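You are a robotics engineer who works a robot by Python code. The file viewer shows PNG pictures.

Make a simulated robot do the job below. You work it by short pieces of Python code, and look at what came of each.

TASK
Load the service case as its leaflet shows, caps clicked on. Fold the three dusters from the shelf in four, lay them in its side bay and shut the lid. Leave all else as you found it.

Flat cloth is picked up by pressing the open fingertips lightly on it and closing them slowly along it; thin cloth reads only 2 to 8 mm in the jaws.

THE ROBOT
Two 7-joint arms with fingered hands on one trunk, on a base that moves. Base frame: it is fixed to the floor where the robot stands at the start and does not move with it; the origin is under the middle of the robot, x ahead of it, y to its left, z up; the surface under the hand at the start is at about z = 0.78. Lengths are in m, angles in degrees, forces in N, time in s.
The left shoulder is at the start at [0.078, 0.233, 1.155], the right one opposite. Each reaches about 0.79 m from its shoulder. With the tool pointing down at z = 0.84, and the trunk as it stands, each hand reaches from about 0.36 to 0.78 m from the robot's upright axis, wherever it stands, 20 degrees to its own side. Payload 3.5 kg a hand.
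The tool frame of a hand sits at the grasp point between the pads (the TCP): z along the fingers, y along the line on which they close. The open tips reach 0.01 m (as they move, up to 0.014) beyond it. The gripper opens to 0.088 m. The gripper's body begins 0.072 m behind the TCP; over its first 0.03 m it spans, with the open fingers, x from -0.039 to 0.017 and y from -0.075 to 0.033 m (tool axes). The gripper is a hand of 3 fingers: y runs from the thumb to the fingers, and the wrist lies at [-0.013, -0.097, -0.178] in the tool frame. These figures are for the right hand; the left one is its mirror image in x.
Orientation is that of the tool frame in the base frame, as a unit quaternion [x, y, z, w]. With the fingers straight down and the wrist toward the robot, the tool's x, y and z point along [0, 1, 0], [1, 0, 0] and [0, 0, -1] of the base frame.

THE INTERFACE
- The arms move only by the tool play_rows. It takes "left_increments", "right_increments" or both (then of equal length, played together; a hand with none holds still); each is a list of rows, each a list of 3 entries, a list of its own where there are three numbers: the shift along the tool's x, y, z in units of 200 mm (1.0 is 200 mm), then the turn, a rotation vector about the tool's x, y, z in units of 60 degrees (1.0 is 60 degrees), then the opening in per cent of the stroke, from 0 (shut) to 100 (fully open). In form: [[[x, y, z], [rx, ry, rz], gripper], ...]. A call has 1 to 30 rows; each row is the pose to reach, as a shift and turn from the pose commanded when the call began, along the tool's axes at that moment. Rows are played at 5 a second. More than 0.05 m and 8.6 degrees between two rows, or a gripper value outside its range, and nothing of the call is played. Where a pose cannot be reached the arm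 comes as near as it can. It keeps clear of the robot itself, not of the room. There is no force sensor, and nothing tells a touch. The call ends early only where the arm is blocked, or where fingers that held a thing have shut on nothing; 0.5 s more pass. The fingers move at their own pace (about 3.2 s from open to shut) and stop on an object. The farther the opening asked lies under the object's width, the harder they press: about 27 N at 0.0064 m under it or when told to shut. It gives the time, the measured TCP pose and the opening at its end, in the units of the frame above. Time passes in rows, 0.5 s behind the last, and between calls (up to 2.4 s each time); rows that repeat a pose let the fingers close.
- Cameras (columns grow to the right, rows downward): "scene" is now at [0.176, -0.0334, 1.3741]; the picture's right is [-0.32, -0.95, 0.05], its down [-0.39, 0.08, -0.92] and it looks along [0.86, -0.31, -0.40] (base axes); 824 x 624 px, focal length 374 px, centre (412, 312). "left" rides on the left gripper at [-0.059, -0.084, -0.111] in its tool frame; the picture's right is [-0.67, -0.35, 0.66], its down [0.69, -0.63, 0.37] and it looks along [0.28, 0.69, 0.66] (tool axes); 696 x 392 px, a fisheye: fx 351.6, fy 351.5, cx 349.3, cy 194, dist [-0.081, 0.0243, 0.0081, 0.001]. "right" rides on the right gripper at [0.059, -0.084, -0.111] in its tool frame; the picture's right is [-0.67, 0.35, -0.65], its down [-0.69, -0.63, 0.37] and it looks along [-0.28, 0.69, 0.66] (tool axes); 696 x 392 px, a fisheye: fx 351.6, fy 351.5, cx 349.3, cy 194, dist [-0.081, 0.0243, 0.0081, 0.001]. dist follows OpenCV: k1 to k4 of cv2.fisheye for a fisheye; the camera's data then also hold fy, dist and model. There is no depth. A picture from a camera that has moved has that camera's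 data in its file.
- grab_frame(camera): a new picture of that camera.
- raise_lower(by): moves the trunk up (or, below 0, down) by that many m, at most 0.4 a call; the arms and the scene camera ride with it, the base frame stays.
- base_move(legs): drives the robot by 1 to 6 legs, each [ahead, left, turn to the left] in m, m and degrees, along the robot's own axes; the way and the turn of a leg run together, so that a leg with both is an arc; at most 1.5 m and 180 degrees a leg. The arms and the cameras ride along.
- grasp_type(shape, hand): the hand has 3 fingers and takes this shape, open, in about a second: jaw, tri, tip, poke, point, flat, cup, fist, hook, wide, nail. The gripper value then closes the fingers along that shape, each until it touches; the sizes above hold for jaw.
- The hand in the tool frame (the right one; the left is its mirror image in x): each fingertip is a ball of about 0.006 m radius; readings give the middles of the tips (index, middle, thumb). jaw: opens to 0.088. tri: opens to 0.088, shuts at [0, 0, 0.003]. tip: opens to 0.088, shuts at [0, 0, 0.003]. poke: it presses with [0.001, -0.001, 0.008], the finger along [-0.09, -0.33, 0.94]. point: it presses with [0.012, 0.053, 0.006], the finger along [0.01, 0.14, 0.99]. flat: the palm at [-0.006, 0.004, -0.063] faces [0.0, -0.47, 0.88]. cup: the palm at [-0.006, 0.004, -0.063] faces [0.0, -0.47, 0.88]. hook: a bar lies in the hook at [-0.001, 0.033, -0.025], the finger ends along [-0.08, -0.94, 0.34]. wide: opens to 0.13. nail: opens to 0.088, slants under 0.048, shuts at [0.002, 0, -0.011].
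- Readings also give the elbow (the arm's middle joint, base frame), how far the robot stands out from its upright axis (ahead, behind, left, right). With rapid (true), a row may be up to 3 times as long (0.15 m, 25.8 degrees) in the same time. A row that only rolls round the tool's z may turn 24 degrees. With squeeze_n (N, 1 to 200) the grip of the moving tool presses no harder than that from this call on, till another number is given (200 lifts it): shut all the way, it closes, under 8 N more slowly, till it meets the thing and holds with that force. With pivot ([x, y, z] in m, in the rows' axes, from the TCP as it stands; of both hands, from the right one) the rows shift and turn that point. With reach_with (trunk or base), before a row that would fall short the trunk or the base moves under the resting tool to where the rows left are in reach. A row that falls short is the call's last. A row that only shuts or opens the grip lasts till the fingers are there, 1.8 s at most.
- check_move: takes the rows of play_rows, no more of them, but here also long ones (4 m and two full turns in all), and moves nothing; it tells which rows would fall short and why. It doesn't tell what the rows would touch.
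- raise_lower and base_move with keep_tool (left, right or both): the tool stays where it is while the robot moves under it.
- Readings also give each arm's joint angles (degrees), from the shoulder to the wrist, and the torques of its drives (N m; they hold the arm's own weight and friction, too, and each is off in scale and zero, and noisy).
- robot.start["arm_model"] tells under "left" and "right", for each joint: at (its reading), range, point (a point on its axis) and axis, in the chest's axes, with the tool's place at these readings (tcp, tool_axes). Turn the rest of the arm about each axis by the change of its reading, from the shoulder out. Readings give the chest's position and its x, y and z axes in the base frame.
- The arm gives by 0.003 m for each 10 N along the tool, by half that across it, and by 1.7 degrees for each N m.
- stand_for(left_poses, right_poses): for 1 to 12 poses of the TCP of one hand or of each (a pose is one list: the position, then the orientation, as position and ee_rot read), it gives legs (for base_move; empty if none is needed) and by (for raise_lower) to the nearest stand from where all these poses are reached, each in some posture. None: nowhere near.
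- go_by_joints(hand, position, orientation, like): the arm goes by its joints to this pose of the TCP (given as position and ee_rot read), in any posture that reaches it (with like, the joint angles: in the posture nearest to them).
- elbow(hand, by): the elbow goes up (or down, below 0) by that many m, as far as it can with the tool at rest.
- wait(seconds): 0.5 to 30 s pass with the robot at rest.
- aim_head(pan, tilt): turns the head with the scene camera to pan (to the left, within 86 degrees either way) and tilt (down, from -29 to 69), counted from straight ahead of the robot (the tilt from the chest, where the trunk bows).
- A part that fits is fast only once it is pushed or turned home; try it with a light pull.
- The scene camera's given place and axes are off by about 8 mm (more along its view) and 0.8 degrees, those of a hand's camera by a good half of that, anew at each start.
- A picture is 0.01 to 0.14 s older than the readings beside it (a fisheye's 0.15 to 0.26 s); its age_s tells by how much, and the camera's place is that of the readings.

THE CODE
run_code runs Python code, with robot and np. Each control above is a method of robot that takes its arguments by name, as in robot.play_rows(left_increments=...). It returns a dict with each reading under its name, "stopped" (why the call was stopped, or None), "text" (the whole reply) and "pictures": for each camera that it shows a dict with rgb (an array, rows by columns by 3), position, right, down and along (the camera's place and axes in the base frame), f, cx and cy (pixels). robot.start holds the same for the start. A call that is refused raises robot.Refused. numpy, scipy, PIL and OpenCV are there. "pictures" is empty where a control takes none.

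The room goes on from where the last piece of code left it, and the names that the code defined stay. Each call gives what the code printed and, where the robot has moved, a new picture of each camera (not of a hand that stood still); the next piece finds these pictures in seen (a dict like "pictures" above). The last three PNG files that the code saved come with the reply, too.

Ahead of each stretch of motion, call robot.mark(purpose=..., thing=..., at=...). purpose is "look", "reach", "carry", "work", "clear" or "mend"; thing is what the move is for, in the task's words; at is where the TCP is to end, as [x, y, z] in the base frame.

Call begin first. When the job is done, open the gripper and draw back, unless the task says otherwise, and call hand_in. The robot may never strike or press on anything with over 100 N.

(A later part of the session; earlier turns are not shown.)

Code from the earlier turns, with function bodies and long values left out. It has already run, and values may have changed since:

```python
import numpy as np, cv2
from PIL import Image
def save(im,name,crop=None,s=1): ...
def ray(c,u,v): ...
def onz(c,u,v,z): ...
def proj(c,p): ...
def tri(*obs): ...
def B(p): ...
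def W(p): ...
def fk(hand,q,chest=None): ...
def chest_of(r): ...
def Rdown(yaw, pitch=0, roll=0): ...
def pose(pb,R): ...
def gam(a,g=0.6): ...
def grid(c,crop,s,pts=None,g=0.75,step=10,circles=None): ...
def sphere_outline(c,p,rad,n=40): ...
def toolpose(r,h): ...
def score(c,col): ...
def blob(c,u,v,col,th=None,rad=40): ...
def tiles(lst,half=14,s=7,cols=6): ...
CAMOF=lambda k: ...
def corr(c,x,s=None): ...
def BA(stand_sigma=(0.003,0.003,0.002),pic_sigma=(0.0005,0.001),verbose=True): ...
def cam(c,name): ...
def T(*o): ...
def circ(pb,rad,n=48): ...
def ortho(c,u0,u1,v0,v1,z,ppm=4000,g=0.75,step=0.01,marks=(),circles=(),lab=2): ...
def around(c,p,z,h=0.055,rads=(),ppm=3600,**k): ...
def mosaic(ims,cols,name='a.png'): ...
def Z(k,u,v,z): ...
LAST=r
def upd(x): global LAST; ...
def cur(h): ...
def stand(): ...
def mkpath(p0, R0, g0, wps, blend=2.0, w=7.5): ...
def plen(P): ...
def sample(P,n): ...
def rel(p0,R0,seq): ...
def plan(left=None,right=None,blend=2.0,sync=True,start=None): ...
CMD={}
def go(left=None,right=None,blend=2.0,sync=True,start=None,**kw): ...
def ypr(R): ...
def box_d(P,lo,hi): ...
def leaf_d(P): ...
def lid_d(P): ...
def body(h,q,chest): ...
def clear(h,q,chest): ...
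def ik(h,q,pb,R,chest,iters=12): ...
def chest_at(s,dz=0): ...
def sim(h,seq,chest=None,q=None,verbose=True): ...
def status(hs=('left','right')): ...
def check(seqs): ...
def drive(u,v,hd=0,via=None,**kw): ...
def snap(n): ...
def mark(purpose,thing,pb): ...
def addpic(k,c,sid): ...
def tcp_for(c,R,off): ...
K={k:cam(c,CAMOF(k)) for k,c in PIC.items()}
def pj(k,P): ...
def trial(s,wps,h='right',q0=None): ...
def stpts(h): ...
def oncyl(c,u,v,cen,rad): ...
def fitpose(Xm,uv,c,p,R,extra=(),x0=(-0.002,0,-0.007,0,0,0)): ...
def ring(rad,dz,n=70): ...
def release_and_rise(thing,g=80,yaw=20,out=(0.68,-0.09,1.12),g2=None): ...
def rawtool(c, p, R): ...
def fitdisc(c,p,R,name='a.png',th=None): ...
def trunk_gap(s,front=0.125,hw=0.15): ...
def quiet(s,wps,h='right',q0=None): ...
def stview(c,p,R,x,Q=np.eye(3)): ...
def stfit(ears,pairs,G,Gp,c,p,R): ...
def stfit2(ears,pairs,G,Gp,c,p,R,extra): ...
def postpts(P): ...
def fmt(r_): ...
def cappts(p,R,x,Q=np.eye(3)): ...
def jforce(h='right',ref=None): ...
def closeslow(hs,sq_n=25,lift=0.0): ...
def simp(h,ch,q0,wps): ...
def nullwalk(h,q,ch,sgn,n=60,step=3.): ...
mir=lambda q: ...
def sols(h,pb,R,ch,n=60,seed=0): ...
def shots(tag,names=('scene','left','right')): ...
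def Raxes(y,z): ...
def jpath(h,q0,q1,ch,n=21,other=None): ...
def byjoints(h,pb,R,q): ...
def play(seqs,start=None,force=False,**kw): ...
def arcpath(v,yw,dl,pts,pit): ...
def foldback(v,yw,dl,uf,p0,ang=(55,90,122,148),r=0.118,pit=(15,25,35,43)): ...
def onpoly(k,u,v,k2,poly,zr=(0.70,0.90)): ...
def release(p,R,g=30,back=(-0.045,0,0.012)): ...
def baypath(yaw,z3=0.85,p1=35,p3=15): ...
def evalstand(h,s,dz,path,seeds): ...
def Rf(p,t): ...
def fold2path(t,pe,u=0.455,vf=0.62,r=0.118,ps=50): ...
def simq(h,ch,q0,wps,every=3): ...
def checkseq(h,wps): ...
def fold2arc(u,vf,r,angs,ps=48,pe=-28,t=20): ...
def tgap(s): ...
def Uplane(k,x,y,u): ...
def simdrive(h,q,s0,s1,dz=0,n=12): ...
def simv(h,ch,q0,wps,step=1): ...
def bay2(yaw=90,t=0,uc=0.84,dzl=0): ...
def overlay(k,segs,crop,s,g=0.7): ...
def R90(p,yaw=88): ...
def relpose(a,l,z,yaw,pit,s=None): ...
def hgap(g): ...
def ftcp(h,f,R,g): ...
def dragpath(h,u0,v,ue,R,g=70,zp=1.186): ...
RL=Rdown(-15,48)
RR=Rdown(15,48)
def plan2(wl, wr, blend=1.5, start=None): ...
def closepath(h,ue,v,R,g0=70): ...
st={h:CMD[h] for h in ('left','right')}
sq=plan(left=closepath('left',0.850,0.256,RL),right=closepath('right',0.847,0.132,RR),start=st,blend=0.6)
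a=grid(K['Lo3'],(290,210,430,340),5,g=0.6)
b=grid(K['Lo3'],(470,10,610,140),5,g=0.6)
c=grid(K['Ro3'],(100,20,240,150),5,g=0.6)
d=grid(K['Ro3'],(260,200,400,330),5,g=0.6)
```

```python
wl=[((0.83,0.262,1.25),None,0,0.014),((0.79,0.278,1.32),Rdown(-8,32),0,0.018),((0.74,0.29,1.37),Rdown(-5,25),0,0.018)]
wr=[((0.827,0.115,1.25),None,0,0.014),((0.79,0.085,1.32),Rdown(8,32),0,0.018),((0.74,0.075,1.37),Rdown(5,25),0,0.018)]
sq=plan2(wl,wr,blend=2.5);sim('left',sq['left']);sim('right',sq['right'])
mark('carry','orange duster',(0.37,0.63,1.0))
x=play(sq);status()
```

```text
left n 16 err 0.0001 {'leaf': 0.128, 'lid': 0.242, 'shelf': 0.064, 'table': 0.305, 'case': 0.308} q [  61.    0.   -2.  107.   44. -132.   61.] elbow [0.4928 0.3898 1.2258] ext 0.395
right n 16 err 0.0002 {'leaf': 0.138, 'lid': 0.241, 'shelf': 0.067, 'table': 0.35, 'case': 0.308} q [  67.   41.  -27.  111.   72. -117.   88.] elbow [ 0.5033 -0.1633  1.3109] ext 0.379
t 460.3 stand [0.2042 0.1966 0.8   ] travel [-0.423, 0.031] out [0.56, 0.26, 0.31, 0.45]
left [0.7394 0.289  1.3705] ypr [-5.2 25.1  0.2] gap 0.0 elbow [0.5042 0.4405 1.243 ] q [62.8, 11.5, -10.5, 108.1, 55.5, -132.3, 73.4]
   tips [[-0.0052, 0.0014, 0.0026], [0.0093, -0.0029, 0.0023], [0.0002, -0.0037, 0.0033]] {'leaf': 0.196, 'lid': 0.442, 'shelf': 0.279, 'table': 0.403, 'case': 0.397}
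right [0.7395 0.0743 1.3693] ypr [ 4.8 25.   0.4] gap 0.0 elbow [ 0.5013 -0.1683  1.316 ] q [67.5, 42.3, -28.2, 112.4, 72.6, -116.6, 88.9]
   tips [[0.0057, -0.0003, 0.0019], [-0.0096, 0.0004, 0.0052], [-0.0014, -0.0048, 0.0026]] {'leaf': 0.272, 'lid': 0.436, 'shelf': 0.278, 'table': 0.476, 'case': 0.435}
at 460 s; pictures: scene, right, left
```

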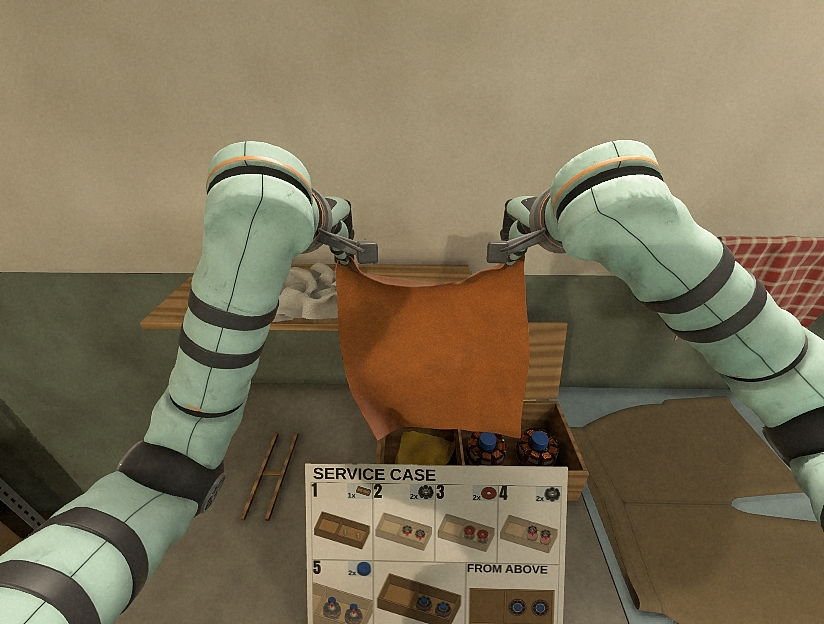

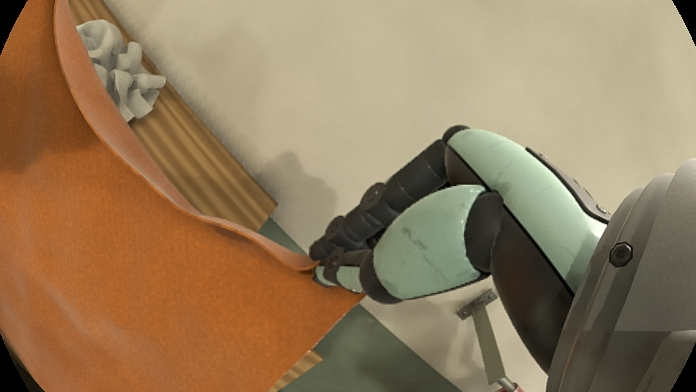

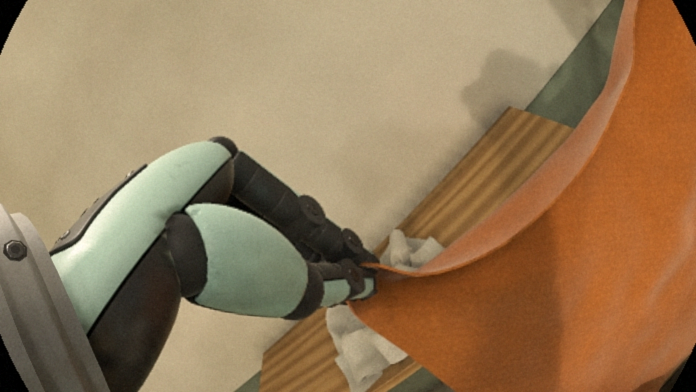

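```python
shots('o4')
Image.fromarray(grid(K['Co4'],(320,240,545,455),4.5)).save('a.png')
save(K['Ro4'],'b.png');save(K['Lo4'],'c.png')
s0=stand();Sf=(-0.08,0.625,0)
for h in ('left','right'): print(simdrive(h,LAST[h+'_joint angles'],s0,Sf))
```

```text
({'leaf': 0.196, 'lid': 0.442, 'shelf': 0.279, 'table': 0.403, 'case': 0.397, 'cloth-leaf': 0.209, 'trunk': 0.074}, array([0.453, 0.711, 1.373]))
({'leaf': 0.272, 'lid': 0.436, 'shelf': 0.278, 'table': 0.476, 'case': 0.435, 'cloth-leaf': 0.206, 'trunk': 0.074}, array([0.45 , 0.496, 1.372]))
at 464 s; pictures: a.png, b.png, c.png
```

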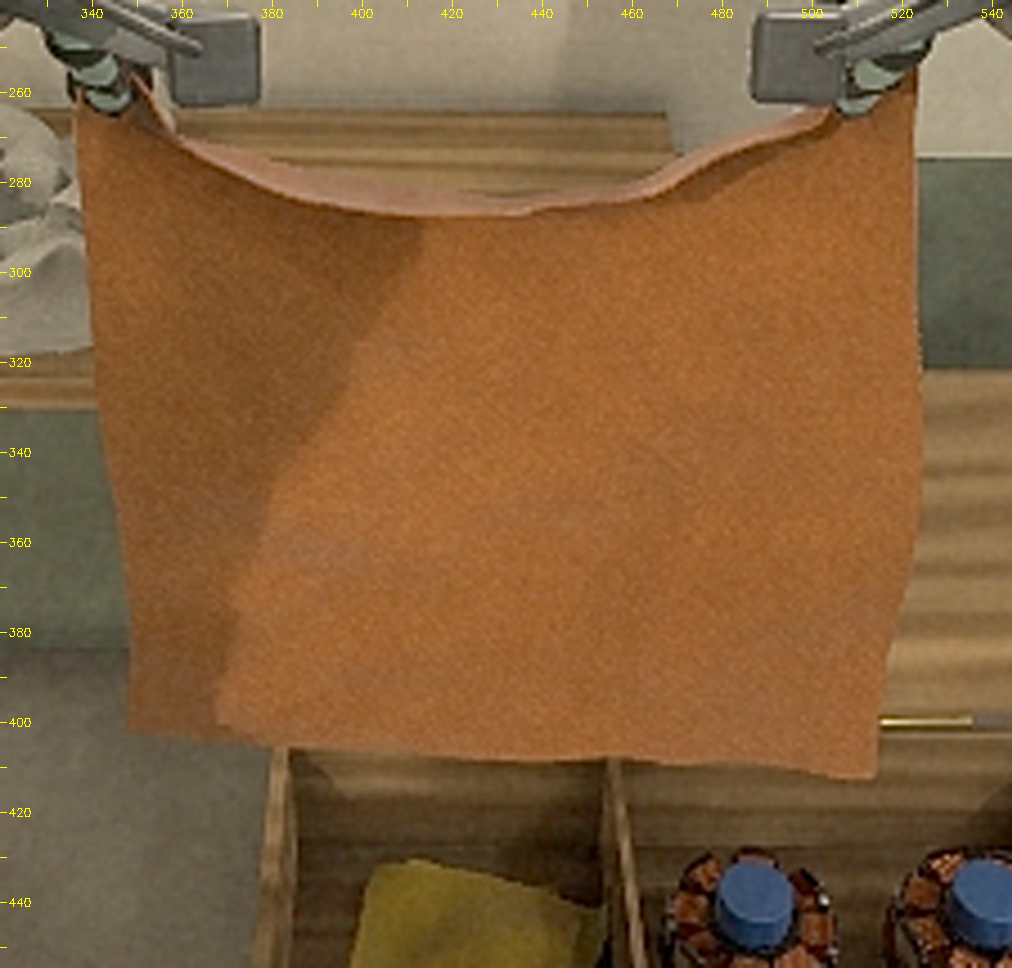

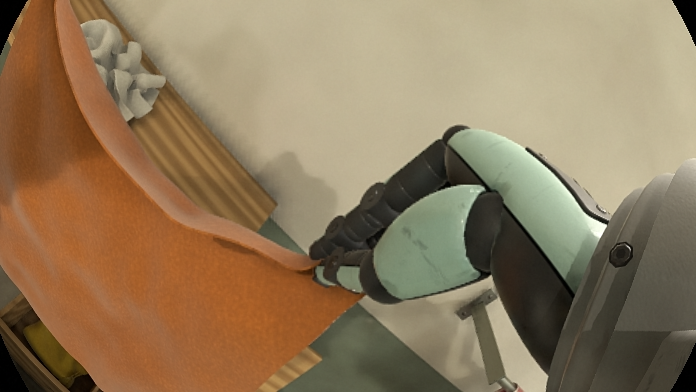

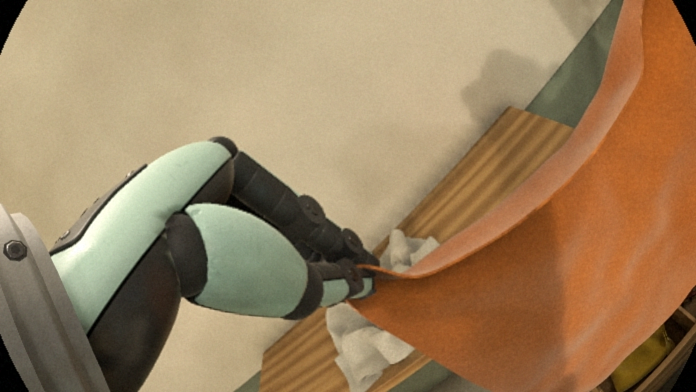

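```python
x=drive(*Sf);assert not x.get('stopped')
x=upd(robot.raise_lower(by=-0.21));x=upd(robot.aim_head(pan=0,tilt=45));status()
def drape(v,yw,ue=0.64):
    w=[((0.378,v,1.06),Rdown(yw,16),0,0.022),((0.38,v,1.0),None,0,0.016)]
    for (r,a),pt in zip([(0.205,80),(0.203,60),(0.205,38)],(16,15,12)):
        w.append(((0.417+r*np.cos(np.radians(a)),v,0.78+r*np.sin(np.radians(a))),Rdown(yw,pt),0,0.016))
    return w+[((0.615,v,0.845),Rdown(yw,10),0,0.014),((ue,v,0.84),None,0,0.008)]
sq=plan2(drape(0.742,-5),drape(0.504,5),blend=3);sim('left',sq['left']);sim('right',sq['right']);check(sq)
```

```text
t 474.2 stand [-0.0863  0.6224 -0.4   ] travel [-0.213, 0.241] out [0.56, 0.26, 0.3, 0.48]
left [0.4562 0.7    1.1598] ypr [-6.2 25.1  0. ] gap 0.0 elbow [0.2704 0.846  1.02  ] q [71.0, 12.1, -9.1, 117.8, 69.7, -152.8, 89.1]
   tips [[-0.0052, 0.0014, 0.0026], [0.009, -0.0016, 0.0042], [0.0005, -0.0044, 0.0024]] {'leaf': 0.433, 'lid': 0.727, 'shelf': 0.422, 'table': 0.236, 'case': 0.62}
right [0.4521 0.4849 1.1603] ypr [ 3.8 25.1  0.4] gap 0.0 elbow [0.2382 0.2075 1.157 ] q [83.5, 57.9, -37.7, 122.5, 83.5, -115.3, 103.0]
   tips [[0.0057, -0.0003, 0.0019], [-0.0096, 0.0004, 0.0052], [-0.0014, -0.0048, 0.0026]] {'leaf': 0.304, 'lid': 0.623, 'shelf': 0.426, 'table': 0.352, 'case': 0.494}
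left n 36 err 0.0206 {'leaf': 0.293, 'lid': 0.547, 'shelf': 0.312, 'table': 0.111, 'case': 0.433} q [ 65.  21. -33.  54.  39. -62.  48.] elbow [0.2564 0.8904 0.9951] ext 0.549
right n 36 err 0.0002 {'leaf': 0.072, 'lid': 0.362, 'shelf': 0.31, 'table': 0.109, 'case': 0.215} q [ 73.  27. -58.  53.  50. -54.  60.] elbow [0.272  0.3324 1.0373] ext 0.551
every row is in reach
left fingertips at the last pose, as now bent (base frame): [[0.705, 0.676, 0.837], [0.704, 0.69, 0.836], [0.701, 0.682, 0.836]]
right fingertips at the last pose, as now bent (base frame): [[0.684, 0.449, 0.837], [0.684, 0.435, 0.835], [0.679, 0.443, 0.836]]
at 474 s; pictures: scene, right, left
```

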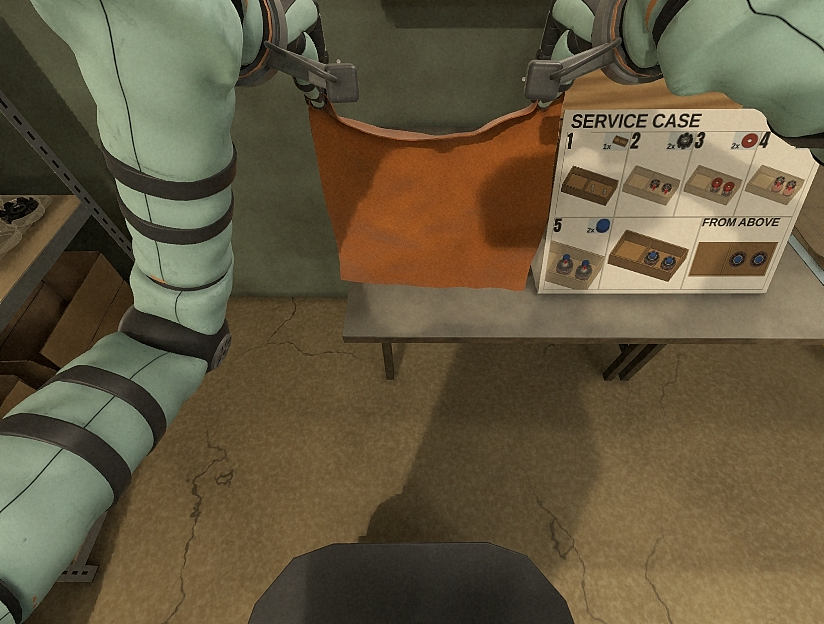

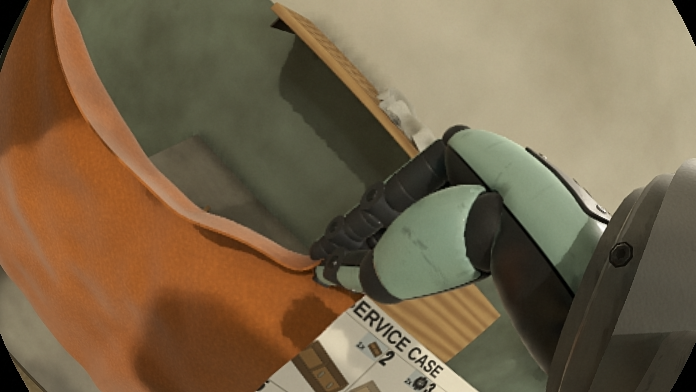

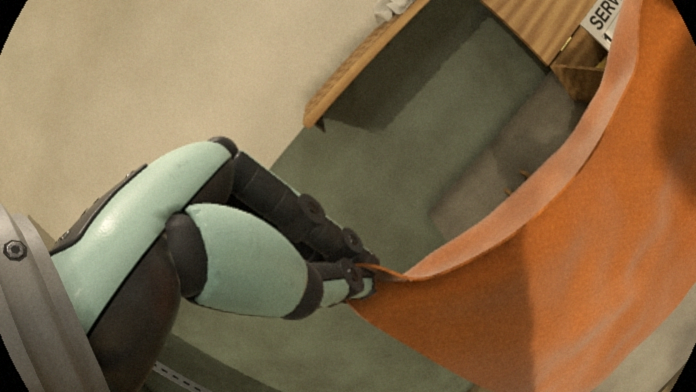

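```python
mark('work','orange duster',(0.64,0.623,0.84))
x=play(sq,force=True);status()
```

```text
t 482.3 stand [-0.0863  0.6224 -0.4   ] travel [-0.213, 0.241] out [0.75, 0.26, 0.36, 0.36]
left [0.6394 0.7418 0.8402] ypr [-4.7 10.3 -0.2] gap 0.0 elbow [0.258  0.9051 1.002 ] q [65.7, 24.4, -39.8, 57.5, 42.0, -61.7, 53.8]
   tips [[-0.0052, 0.0014, 0.0026], [0.0092, -0.0009, 0.0036], [0.0011, -0.0021, 0.0031]] {'leaf': 0.293, 'lid': 0.549, 'shelf': 0.312, 'table': 0.114, 'case': 0.435}
right [0.6398 0.5066 0.8393] ypr [5.  9.7 0. ] gap 0.0 elbow [0.2713 0.3288 1.037 ] q [73.2, 28.1, -58.1, 55.4, 50.2, -55.9, 61.9]
   tips [[0.0057, 0.0005, 0.0033], [-0.0096, 0.0004, 0.0052], [-0.0012, -0.0038, 0.0033]] {'leaf': 0.076, 'lid': 0.366, 'shelf': 0.311, 'table': 0.111, 'case': 0.22}
at 482 s; pictures: scene, right, left
```

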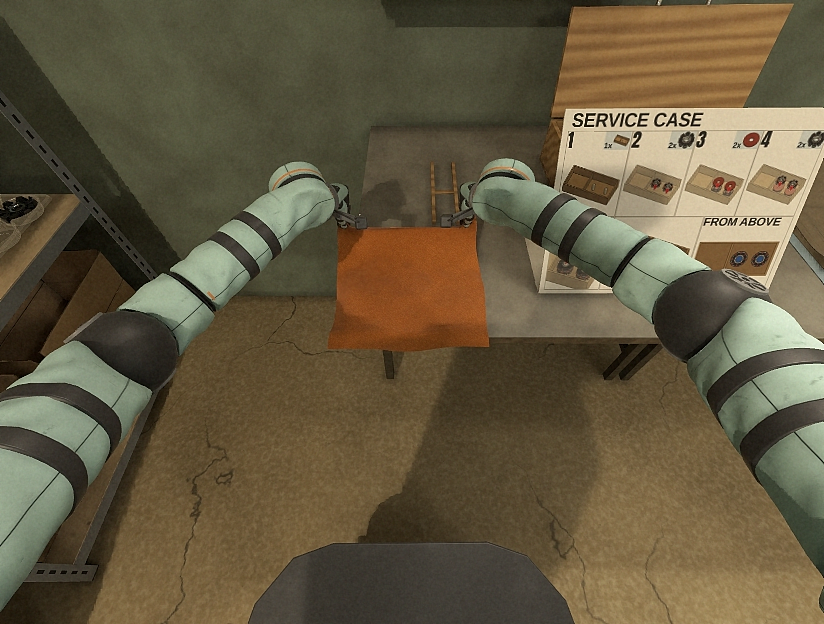

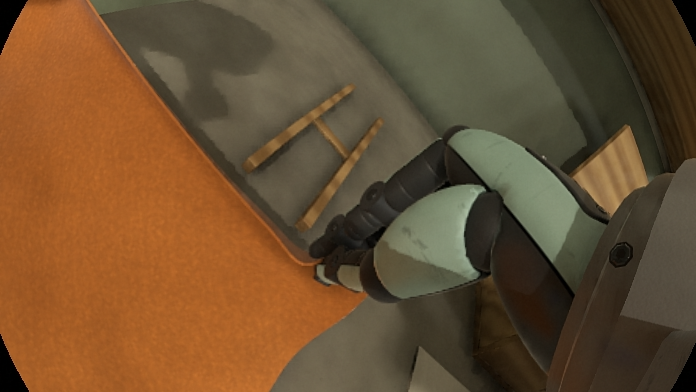

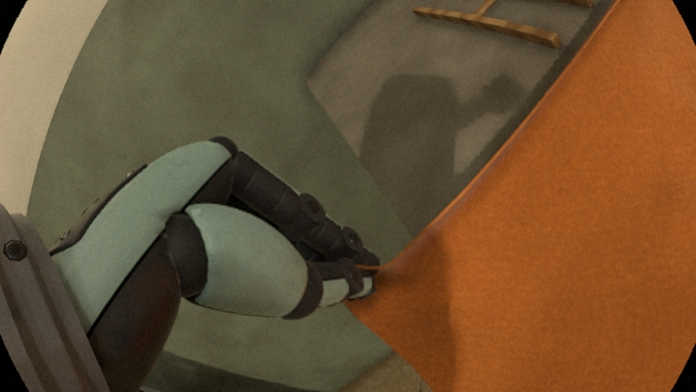

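```python
shots('o5',('scene',))
Image.fromarray(ortho(K['Co5'],0.36,0.72,0.44,0.80,0.781,ppm=2800)).save('a.png')
```

```text
at 485 s; pictures: a.png
```

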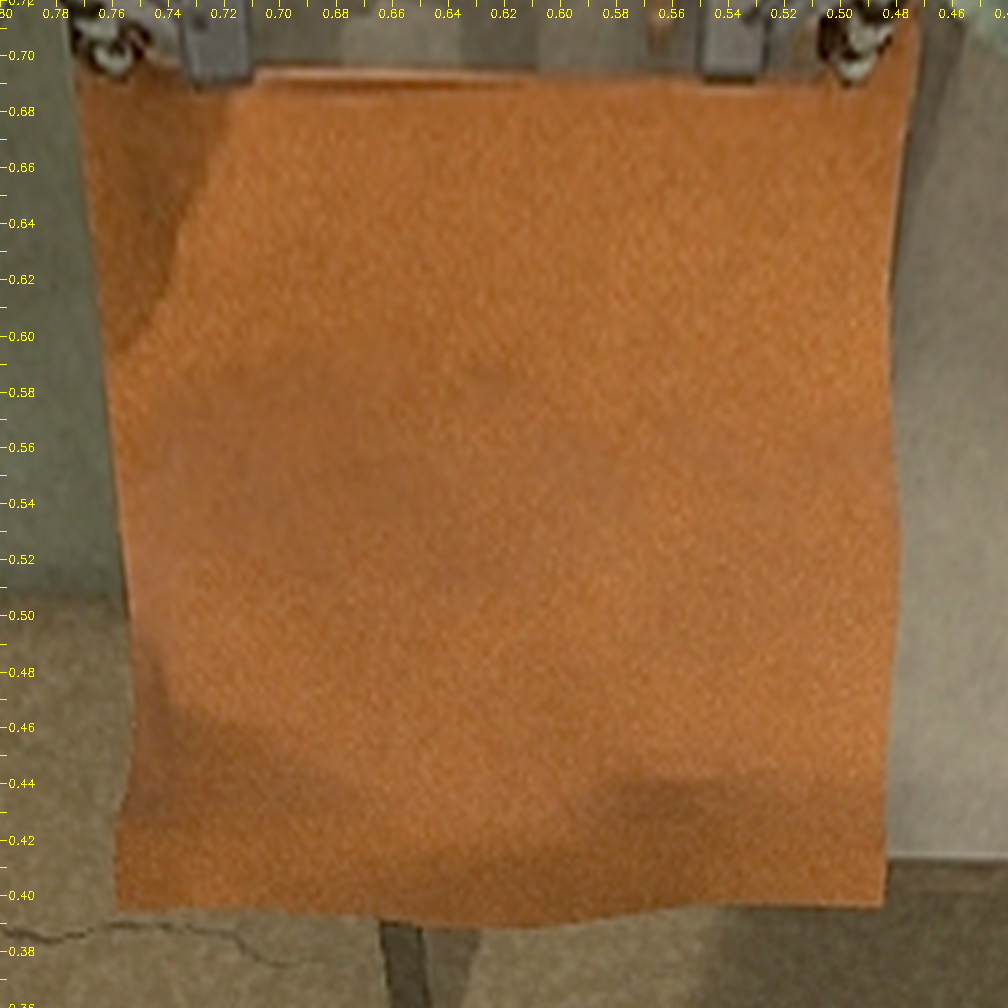

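```python
def fold1(v,yw,uf=0.537,r=0.119,ufin=0.425):
    w=[((uf+r*np.cos(np.radians(a)),v,0.78+r*np.sin(np.radians(a))),Rdown(yw,pt),0,0.016) for a,pt in zip((55,90,122,148),(15,25,35,43))]
    return w+[((ufin,v,0.803),Rdown(yw,48),0,0.012)]
sq=plan2(fold1(0.74,-5),fold1(0.503,5),blend=2);sim('left',sq['left']);sim('right',sq['right'])
mark('work','orange duster',(0.425,0.622,0.803))
x=play(sq);status()
```

```text
left n 21 err 0.0001 {'leaf': 0.294, 'lid': 0.549, 'shelf': 0.313, 'table': 0.058, 'case': 0.435} q [ 20.  33. -48. 110. -38. -60. 102.] elbow [0.0595 0.9999 0.8737] ext 0.385
right n 21 err 0.0001 {'leaf': 0.075, 'lid': 0.366, 'shelf': 0.311, 'table': 0.055, 'case': 0.219} q [ 33.  41. -65. 110. -29. -76. 118.] elbow [0.1175 0.2168 0.9147] ext 0.385
t 489.8 stand [-0.0863  0.6224 -0.4   ] travel [-0.213, 0.241] out [0.52, 0.26, 0.46, 0.47]
left [0.4233 0.7407 0.8032] ypr [-5.1 47.4 -0.2] gap 0.0 elbow [0.0593 1.0035 0.877 ] q [19.7, 34.3, -48.3, 110.7, -36.5, -60.6, 101.7]
   tips [[-0.0058, 0.002, 0.0028], [0.0092, -0.0022, 0.0031], [0.0006, -0.0016, 0.0032]] {'leaf': 0.366, 'lid': 0.73, 'shelf': 0.565, 'table': 0.063, 'case': 0.583}
right [0.4243 0.5027 0.8024] ypr [ 4.7 47.8  0.5] gap 0.0 elbow [0.1129 0.2161 0.914 ] q [32.4, 41.1, -64.3, 110.0, -29.1, -75.5, 117.8]
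   tips [[0.0048, -0.0005, 0.0029], [-0.0094, -0.0001, 0.0041], [-0.0012, -0.0038, 0.0033]] {'leaf': 0.171, 'lid': 0.596, 'shelf': 0.565, 'table': 0.058, 'case': 0.409}
at 490 s; pictures: scene, right, left
```

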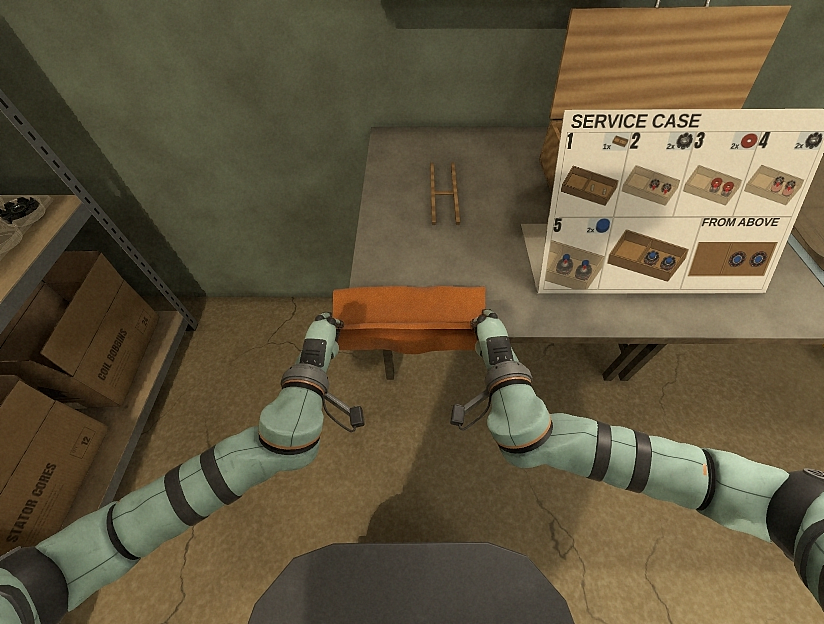

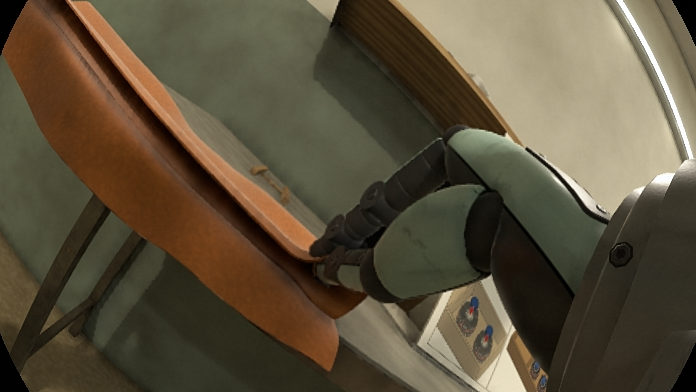

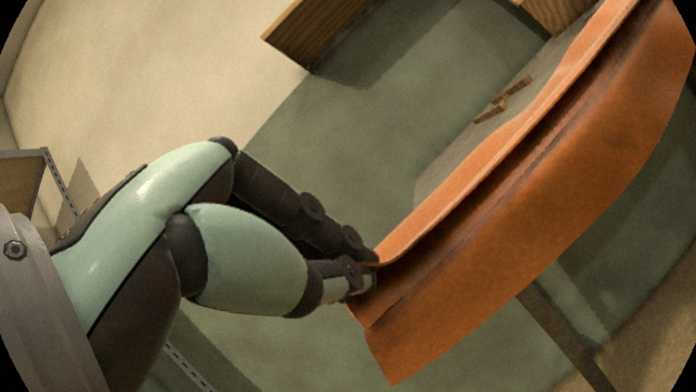

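```python
shots('o6')
Image.fromarray(ortho(K['Co6'],0.36,0.56,0.45,0.79,0.785,ppm=3400)).save('a.png')
Image.fromarray(grid(K['Co6'],(315,275,505,365),6)).save('b.png')
tail=[(340,349),(385,350),(410,353),(450,350),(490,350)]
for k,u,v in [('Lo6',393,384),('Lo6',520,293),('Ro6',97,196),('Ro6',145,238),('Ro6',330,372)]: print(k,onpoly(k,u,v,'Co6',tail,(0.70,0.80)))
```

```text
Lo6 (array([0.3945, 0.7529, 0.763 ]), np.float64(8.7))
Lo6 (array([0.4066, 0.696 , 0.7535]), np.float64(0.0))
Ro6 (array([0.3982, 0.5928, 0.757 ]), np.float64(0.1))
Ro6 (array([0.3977, 0.5664, 0.761 ]), np.float64(0.2))
Ro6 (array([0.3927, 0.4799, 0.77  ]), np.float64(0.5))
at 490 s; pictures: a.png, b.png
```

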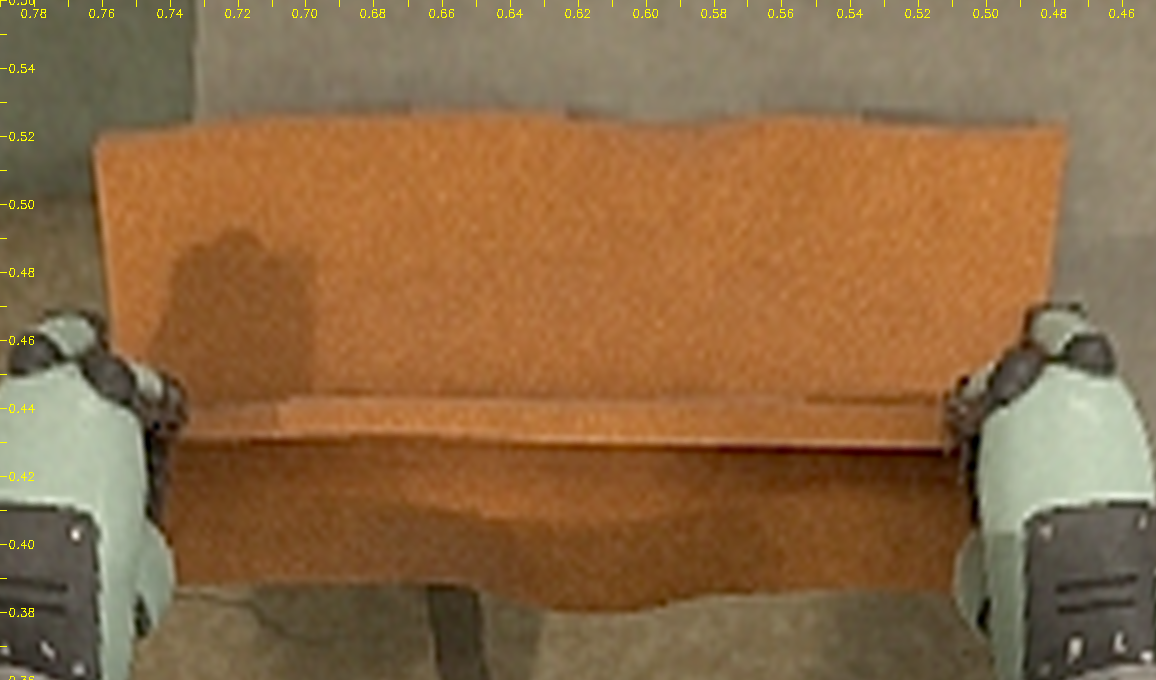

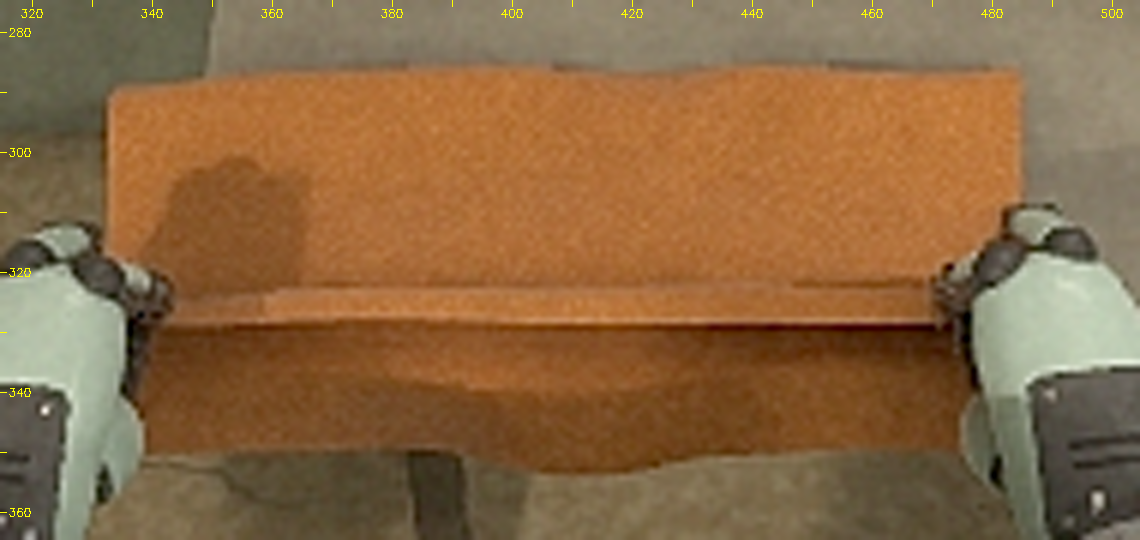

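```python
sq=plan2(release((0.416,0.74,0.800),Rdown(-5,50),back=(-0.04,0,0.012)),release((0.416,0.503,0.800),Rdown(5,50),back=(-0.04,0,0.012)),blend=1.5)
x=play(sq);status()
```

```text
t 493.4 stand [-0.0863  0.6224 -0.4   ] travel [-0.213, 0.241] out [0.5, 0.26, 0.46, 0.48]
left [0.385  0.7397 0.8213] ypr [-5.6 50.3  1. ] gap 0.0326 elbow [0.0277 1.0087 0.872 ] q [14.0, 34.6, -49.0, 118.1, -41.6, -63.9, 100.7]
   tips [[-0.0048, 0.0219, 0.0028], [0.0091, 0.023, 0.0023], [0.0012, -0.0232, 0.0026]] {'leaf': 0.389, 'lid': 0.76, 'shelf': 0.593, 'table': 0.101, 'case': 0.608}
right [0.3843 0.5009 0.8205] ypr [ 5.5 50.3 -0.2] gap 0.0332 elbow [0.0889 0.2039 0.91  ] q [27.8, 43.0, -65.0, 118.2, -32.7, -80.3, 117.0]
   tips [[0.0046, 0.023, 0.003], [-0.0083, 0.0231, 0.0033], [-0.0002, -0.0228, 0.0032]] {'leaf': 0.209, 'lid': 0.634, 'shelf': 0.593, 'table': 0.099, 'case': 0.446}
at 493 s; pictures: scene, right, left
```

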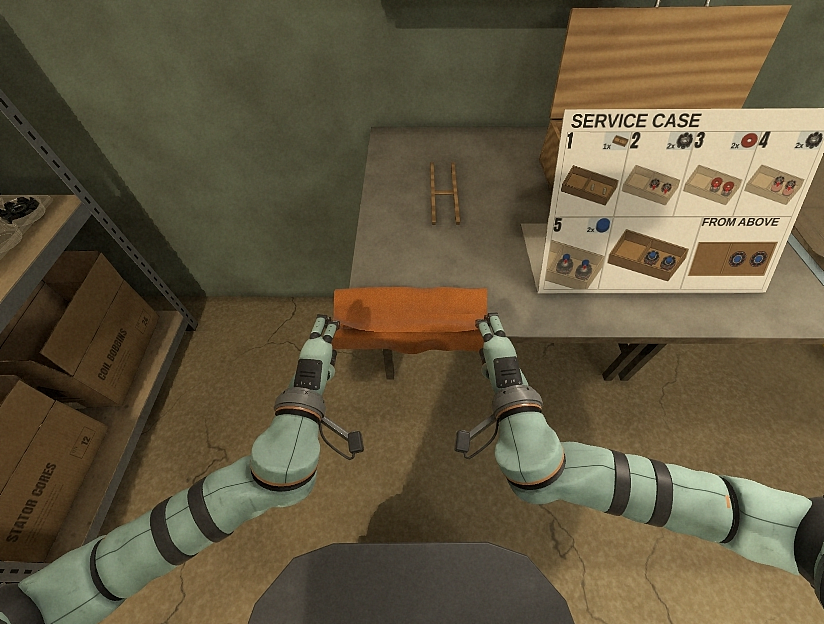

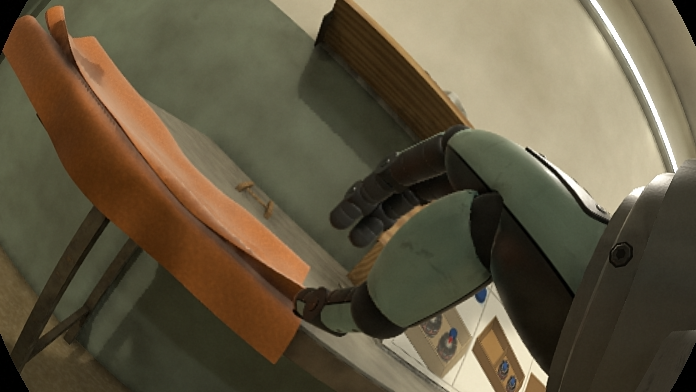

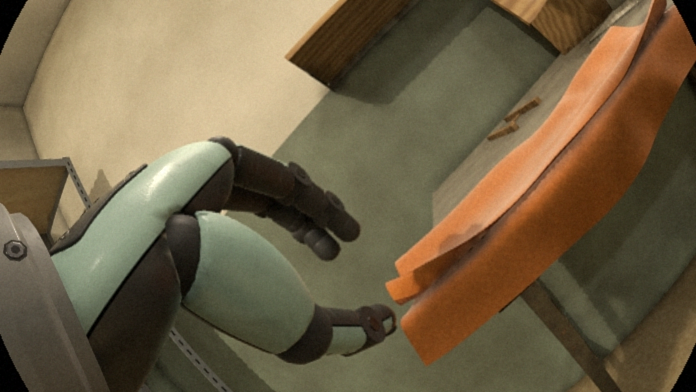

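```python
shots('o7')
Image.fromarray(ortho(K['Co7'],0.36,0.56,0.45,0.79,0.785,ppm=3400)).save('a.png')
a=grid(K['Lo7'],(370,190,560,380),4,g=0.6);b=grid(K['Lo7'],(560,0,696,190),4,g=0.6);mosaic([a,b],2,'b.png')
a=grid(K['Ro7'],(0,0,170,190),4,g=0.6);b=grid(K['Ro7'],(160,180,340,370),4,g=0.6);mosaic([a,b],2,'c.png')
```

```text
at 493 s; pictures: a.png, b.png, c.png
```

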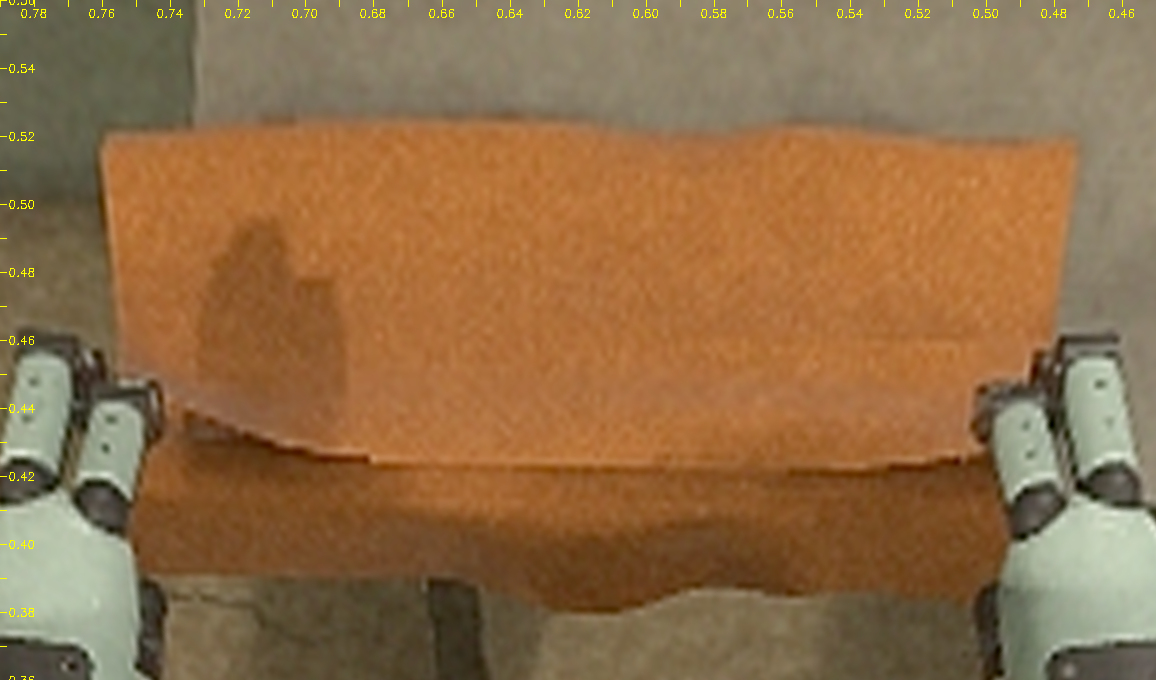

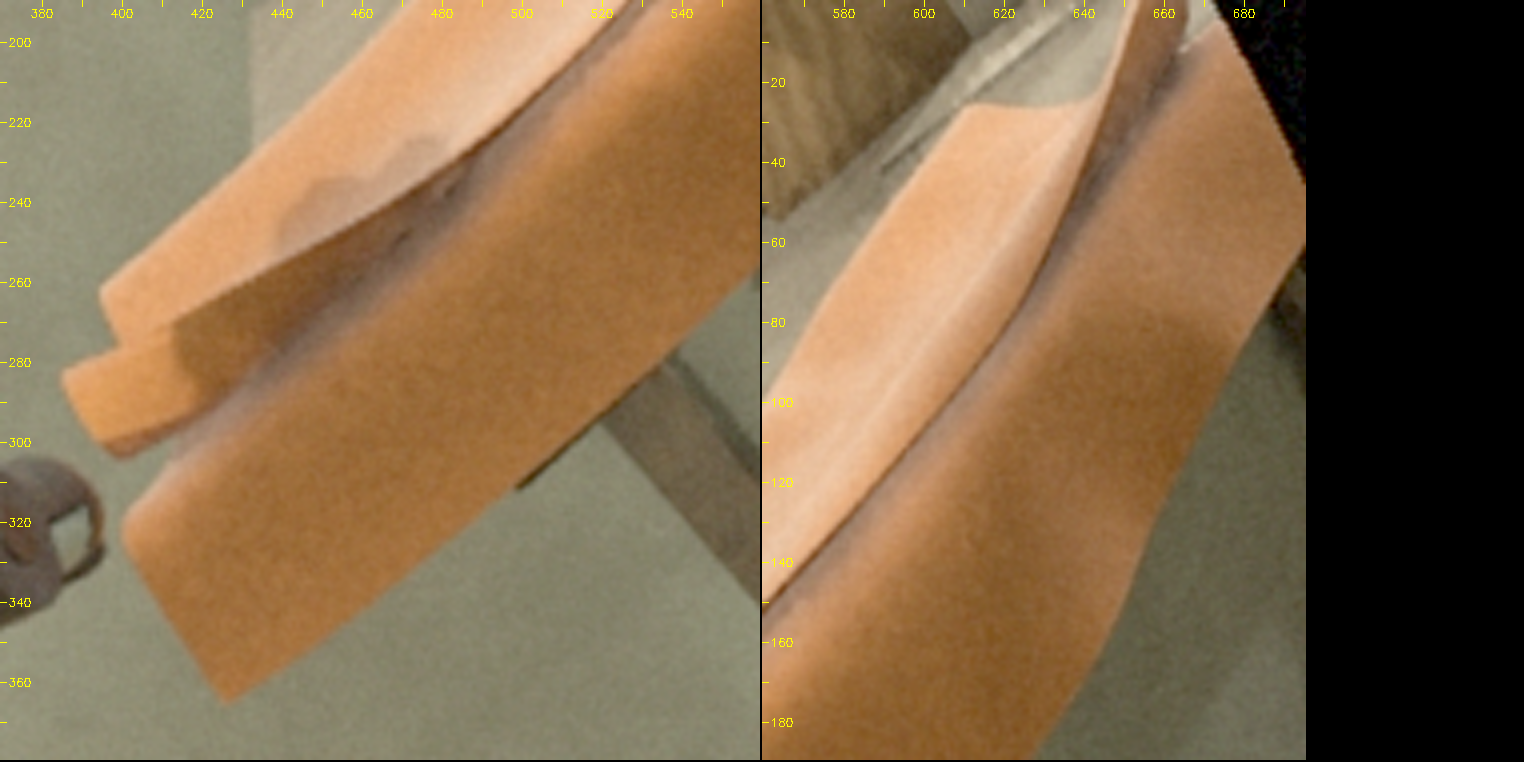

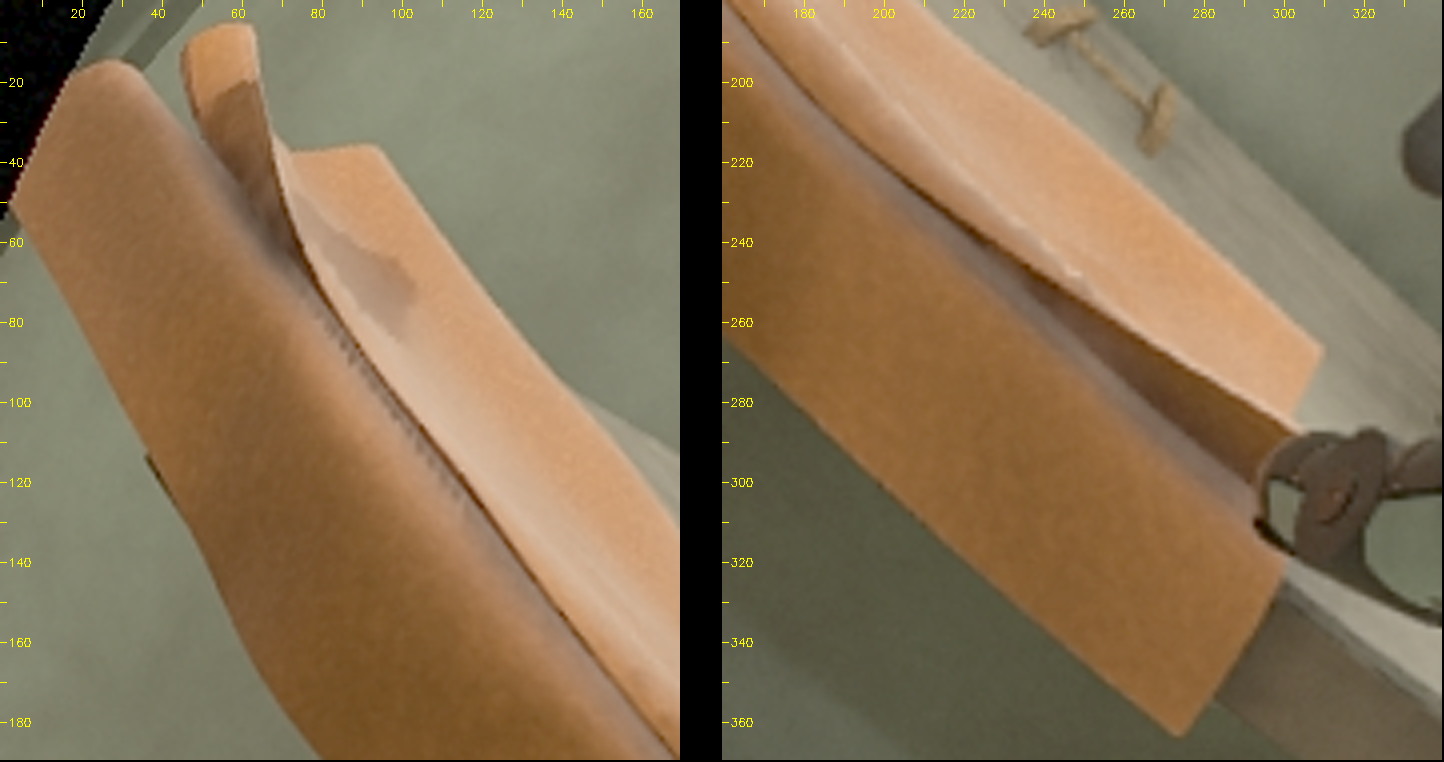

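```python
def avg(name,n=6):
    ims=[robot.grab_frame(camera=name)['pictures'][name] for i in range(n)]
    c=cam(ims[0],name);c['rgb']=np.mean([i['rgb'].astype(float) for i in ims],0);return c
def enh(c,crop,s):
    x0,y0,x1,y1=crop;a=np.asarray(c['rgb'],float)[y0:y1,x0:x1].mean(2)
    a=cv2.resize(a,None,fx=s,fy=s,interpolation=cv2.INTER_CUBIC);b=a-cv2.GaussianBlur(a,(0,0),4*s)
    return np.repeat(np.clip(128+b*9,0,255).astype(np.uint8)[...,None],3,2)
cS=avg('scene');cR=avg('right');cL=avg('left')
Image.fromarray(enh(cS,(320,275,500,365),7)).save('a.png')
mosaic([enh(cR,(0,0,340,370),2.2),enh(cL,(370,0,696,380),2.2)],2,'b.png')
print(T(('Lo7',385,284),('Ro7',62,6)),T(('Lo7',400,304),('Ro7',46,12)),T(('Lo7',394,262),('Ro7',94,36)),T(('Lo7',427,366),('Ro7',2,52)))
for u in (0.73,0.75,0.77): print(Uplane('Co4',348,402,u),Uplane('Co4',514,412,u),Uplane('Co4',430,408,u),Uplane('Co4',430,287,u-0.03))
```

```text
(array([0.4362, 0.7511, 0.8005]), array([0.0002, 0.0002])) (array([0.4253, 0.7495, 0.7892]), array([0.0013, 0.0013])) (array([0.5036, 0.7558, 0.7978]), array([0.0001, 0.0001])) (array([0.4327, 0.7692, 0.7429]), array([0.0004, 0.0004]))
[0.73   0.3123 1.1066] [0.73   0.029  1.0821] [0.73   0.1735 1.0919] [0.7    0.1791 1.3472]
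[0.75   0.3176 1.0849] [0.75   0.0214 1.0593] [0.75   0.1724 1.0696] [0.72   0.1782 1.3357]
[0.77   0.3228 1.0633] [0.77   0.0138 1.0365] [0.77   0.1714 1.0473] [0.74   0.1774 1.3242]
at 493 s; pictures: a.png, b.png
```

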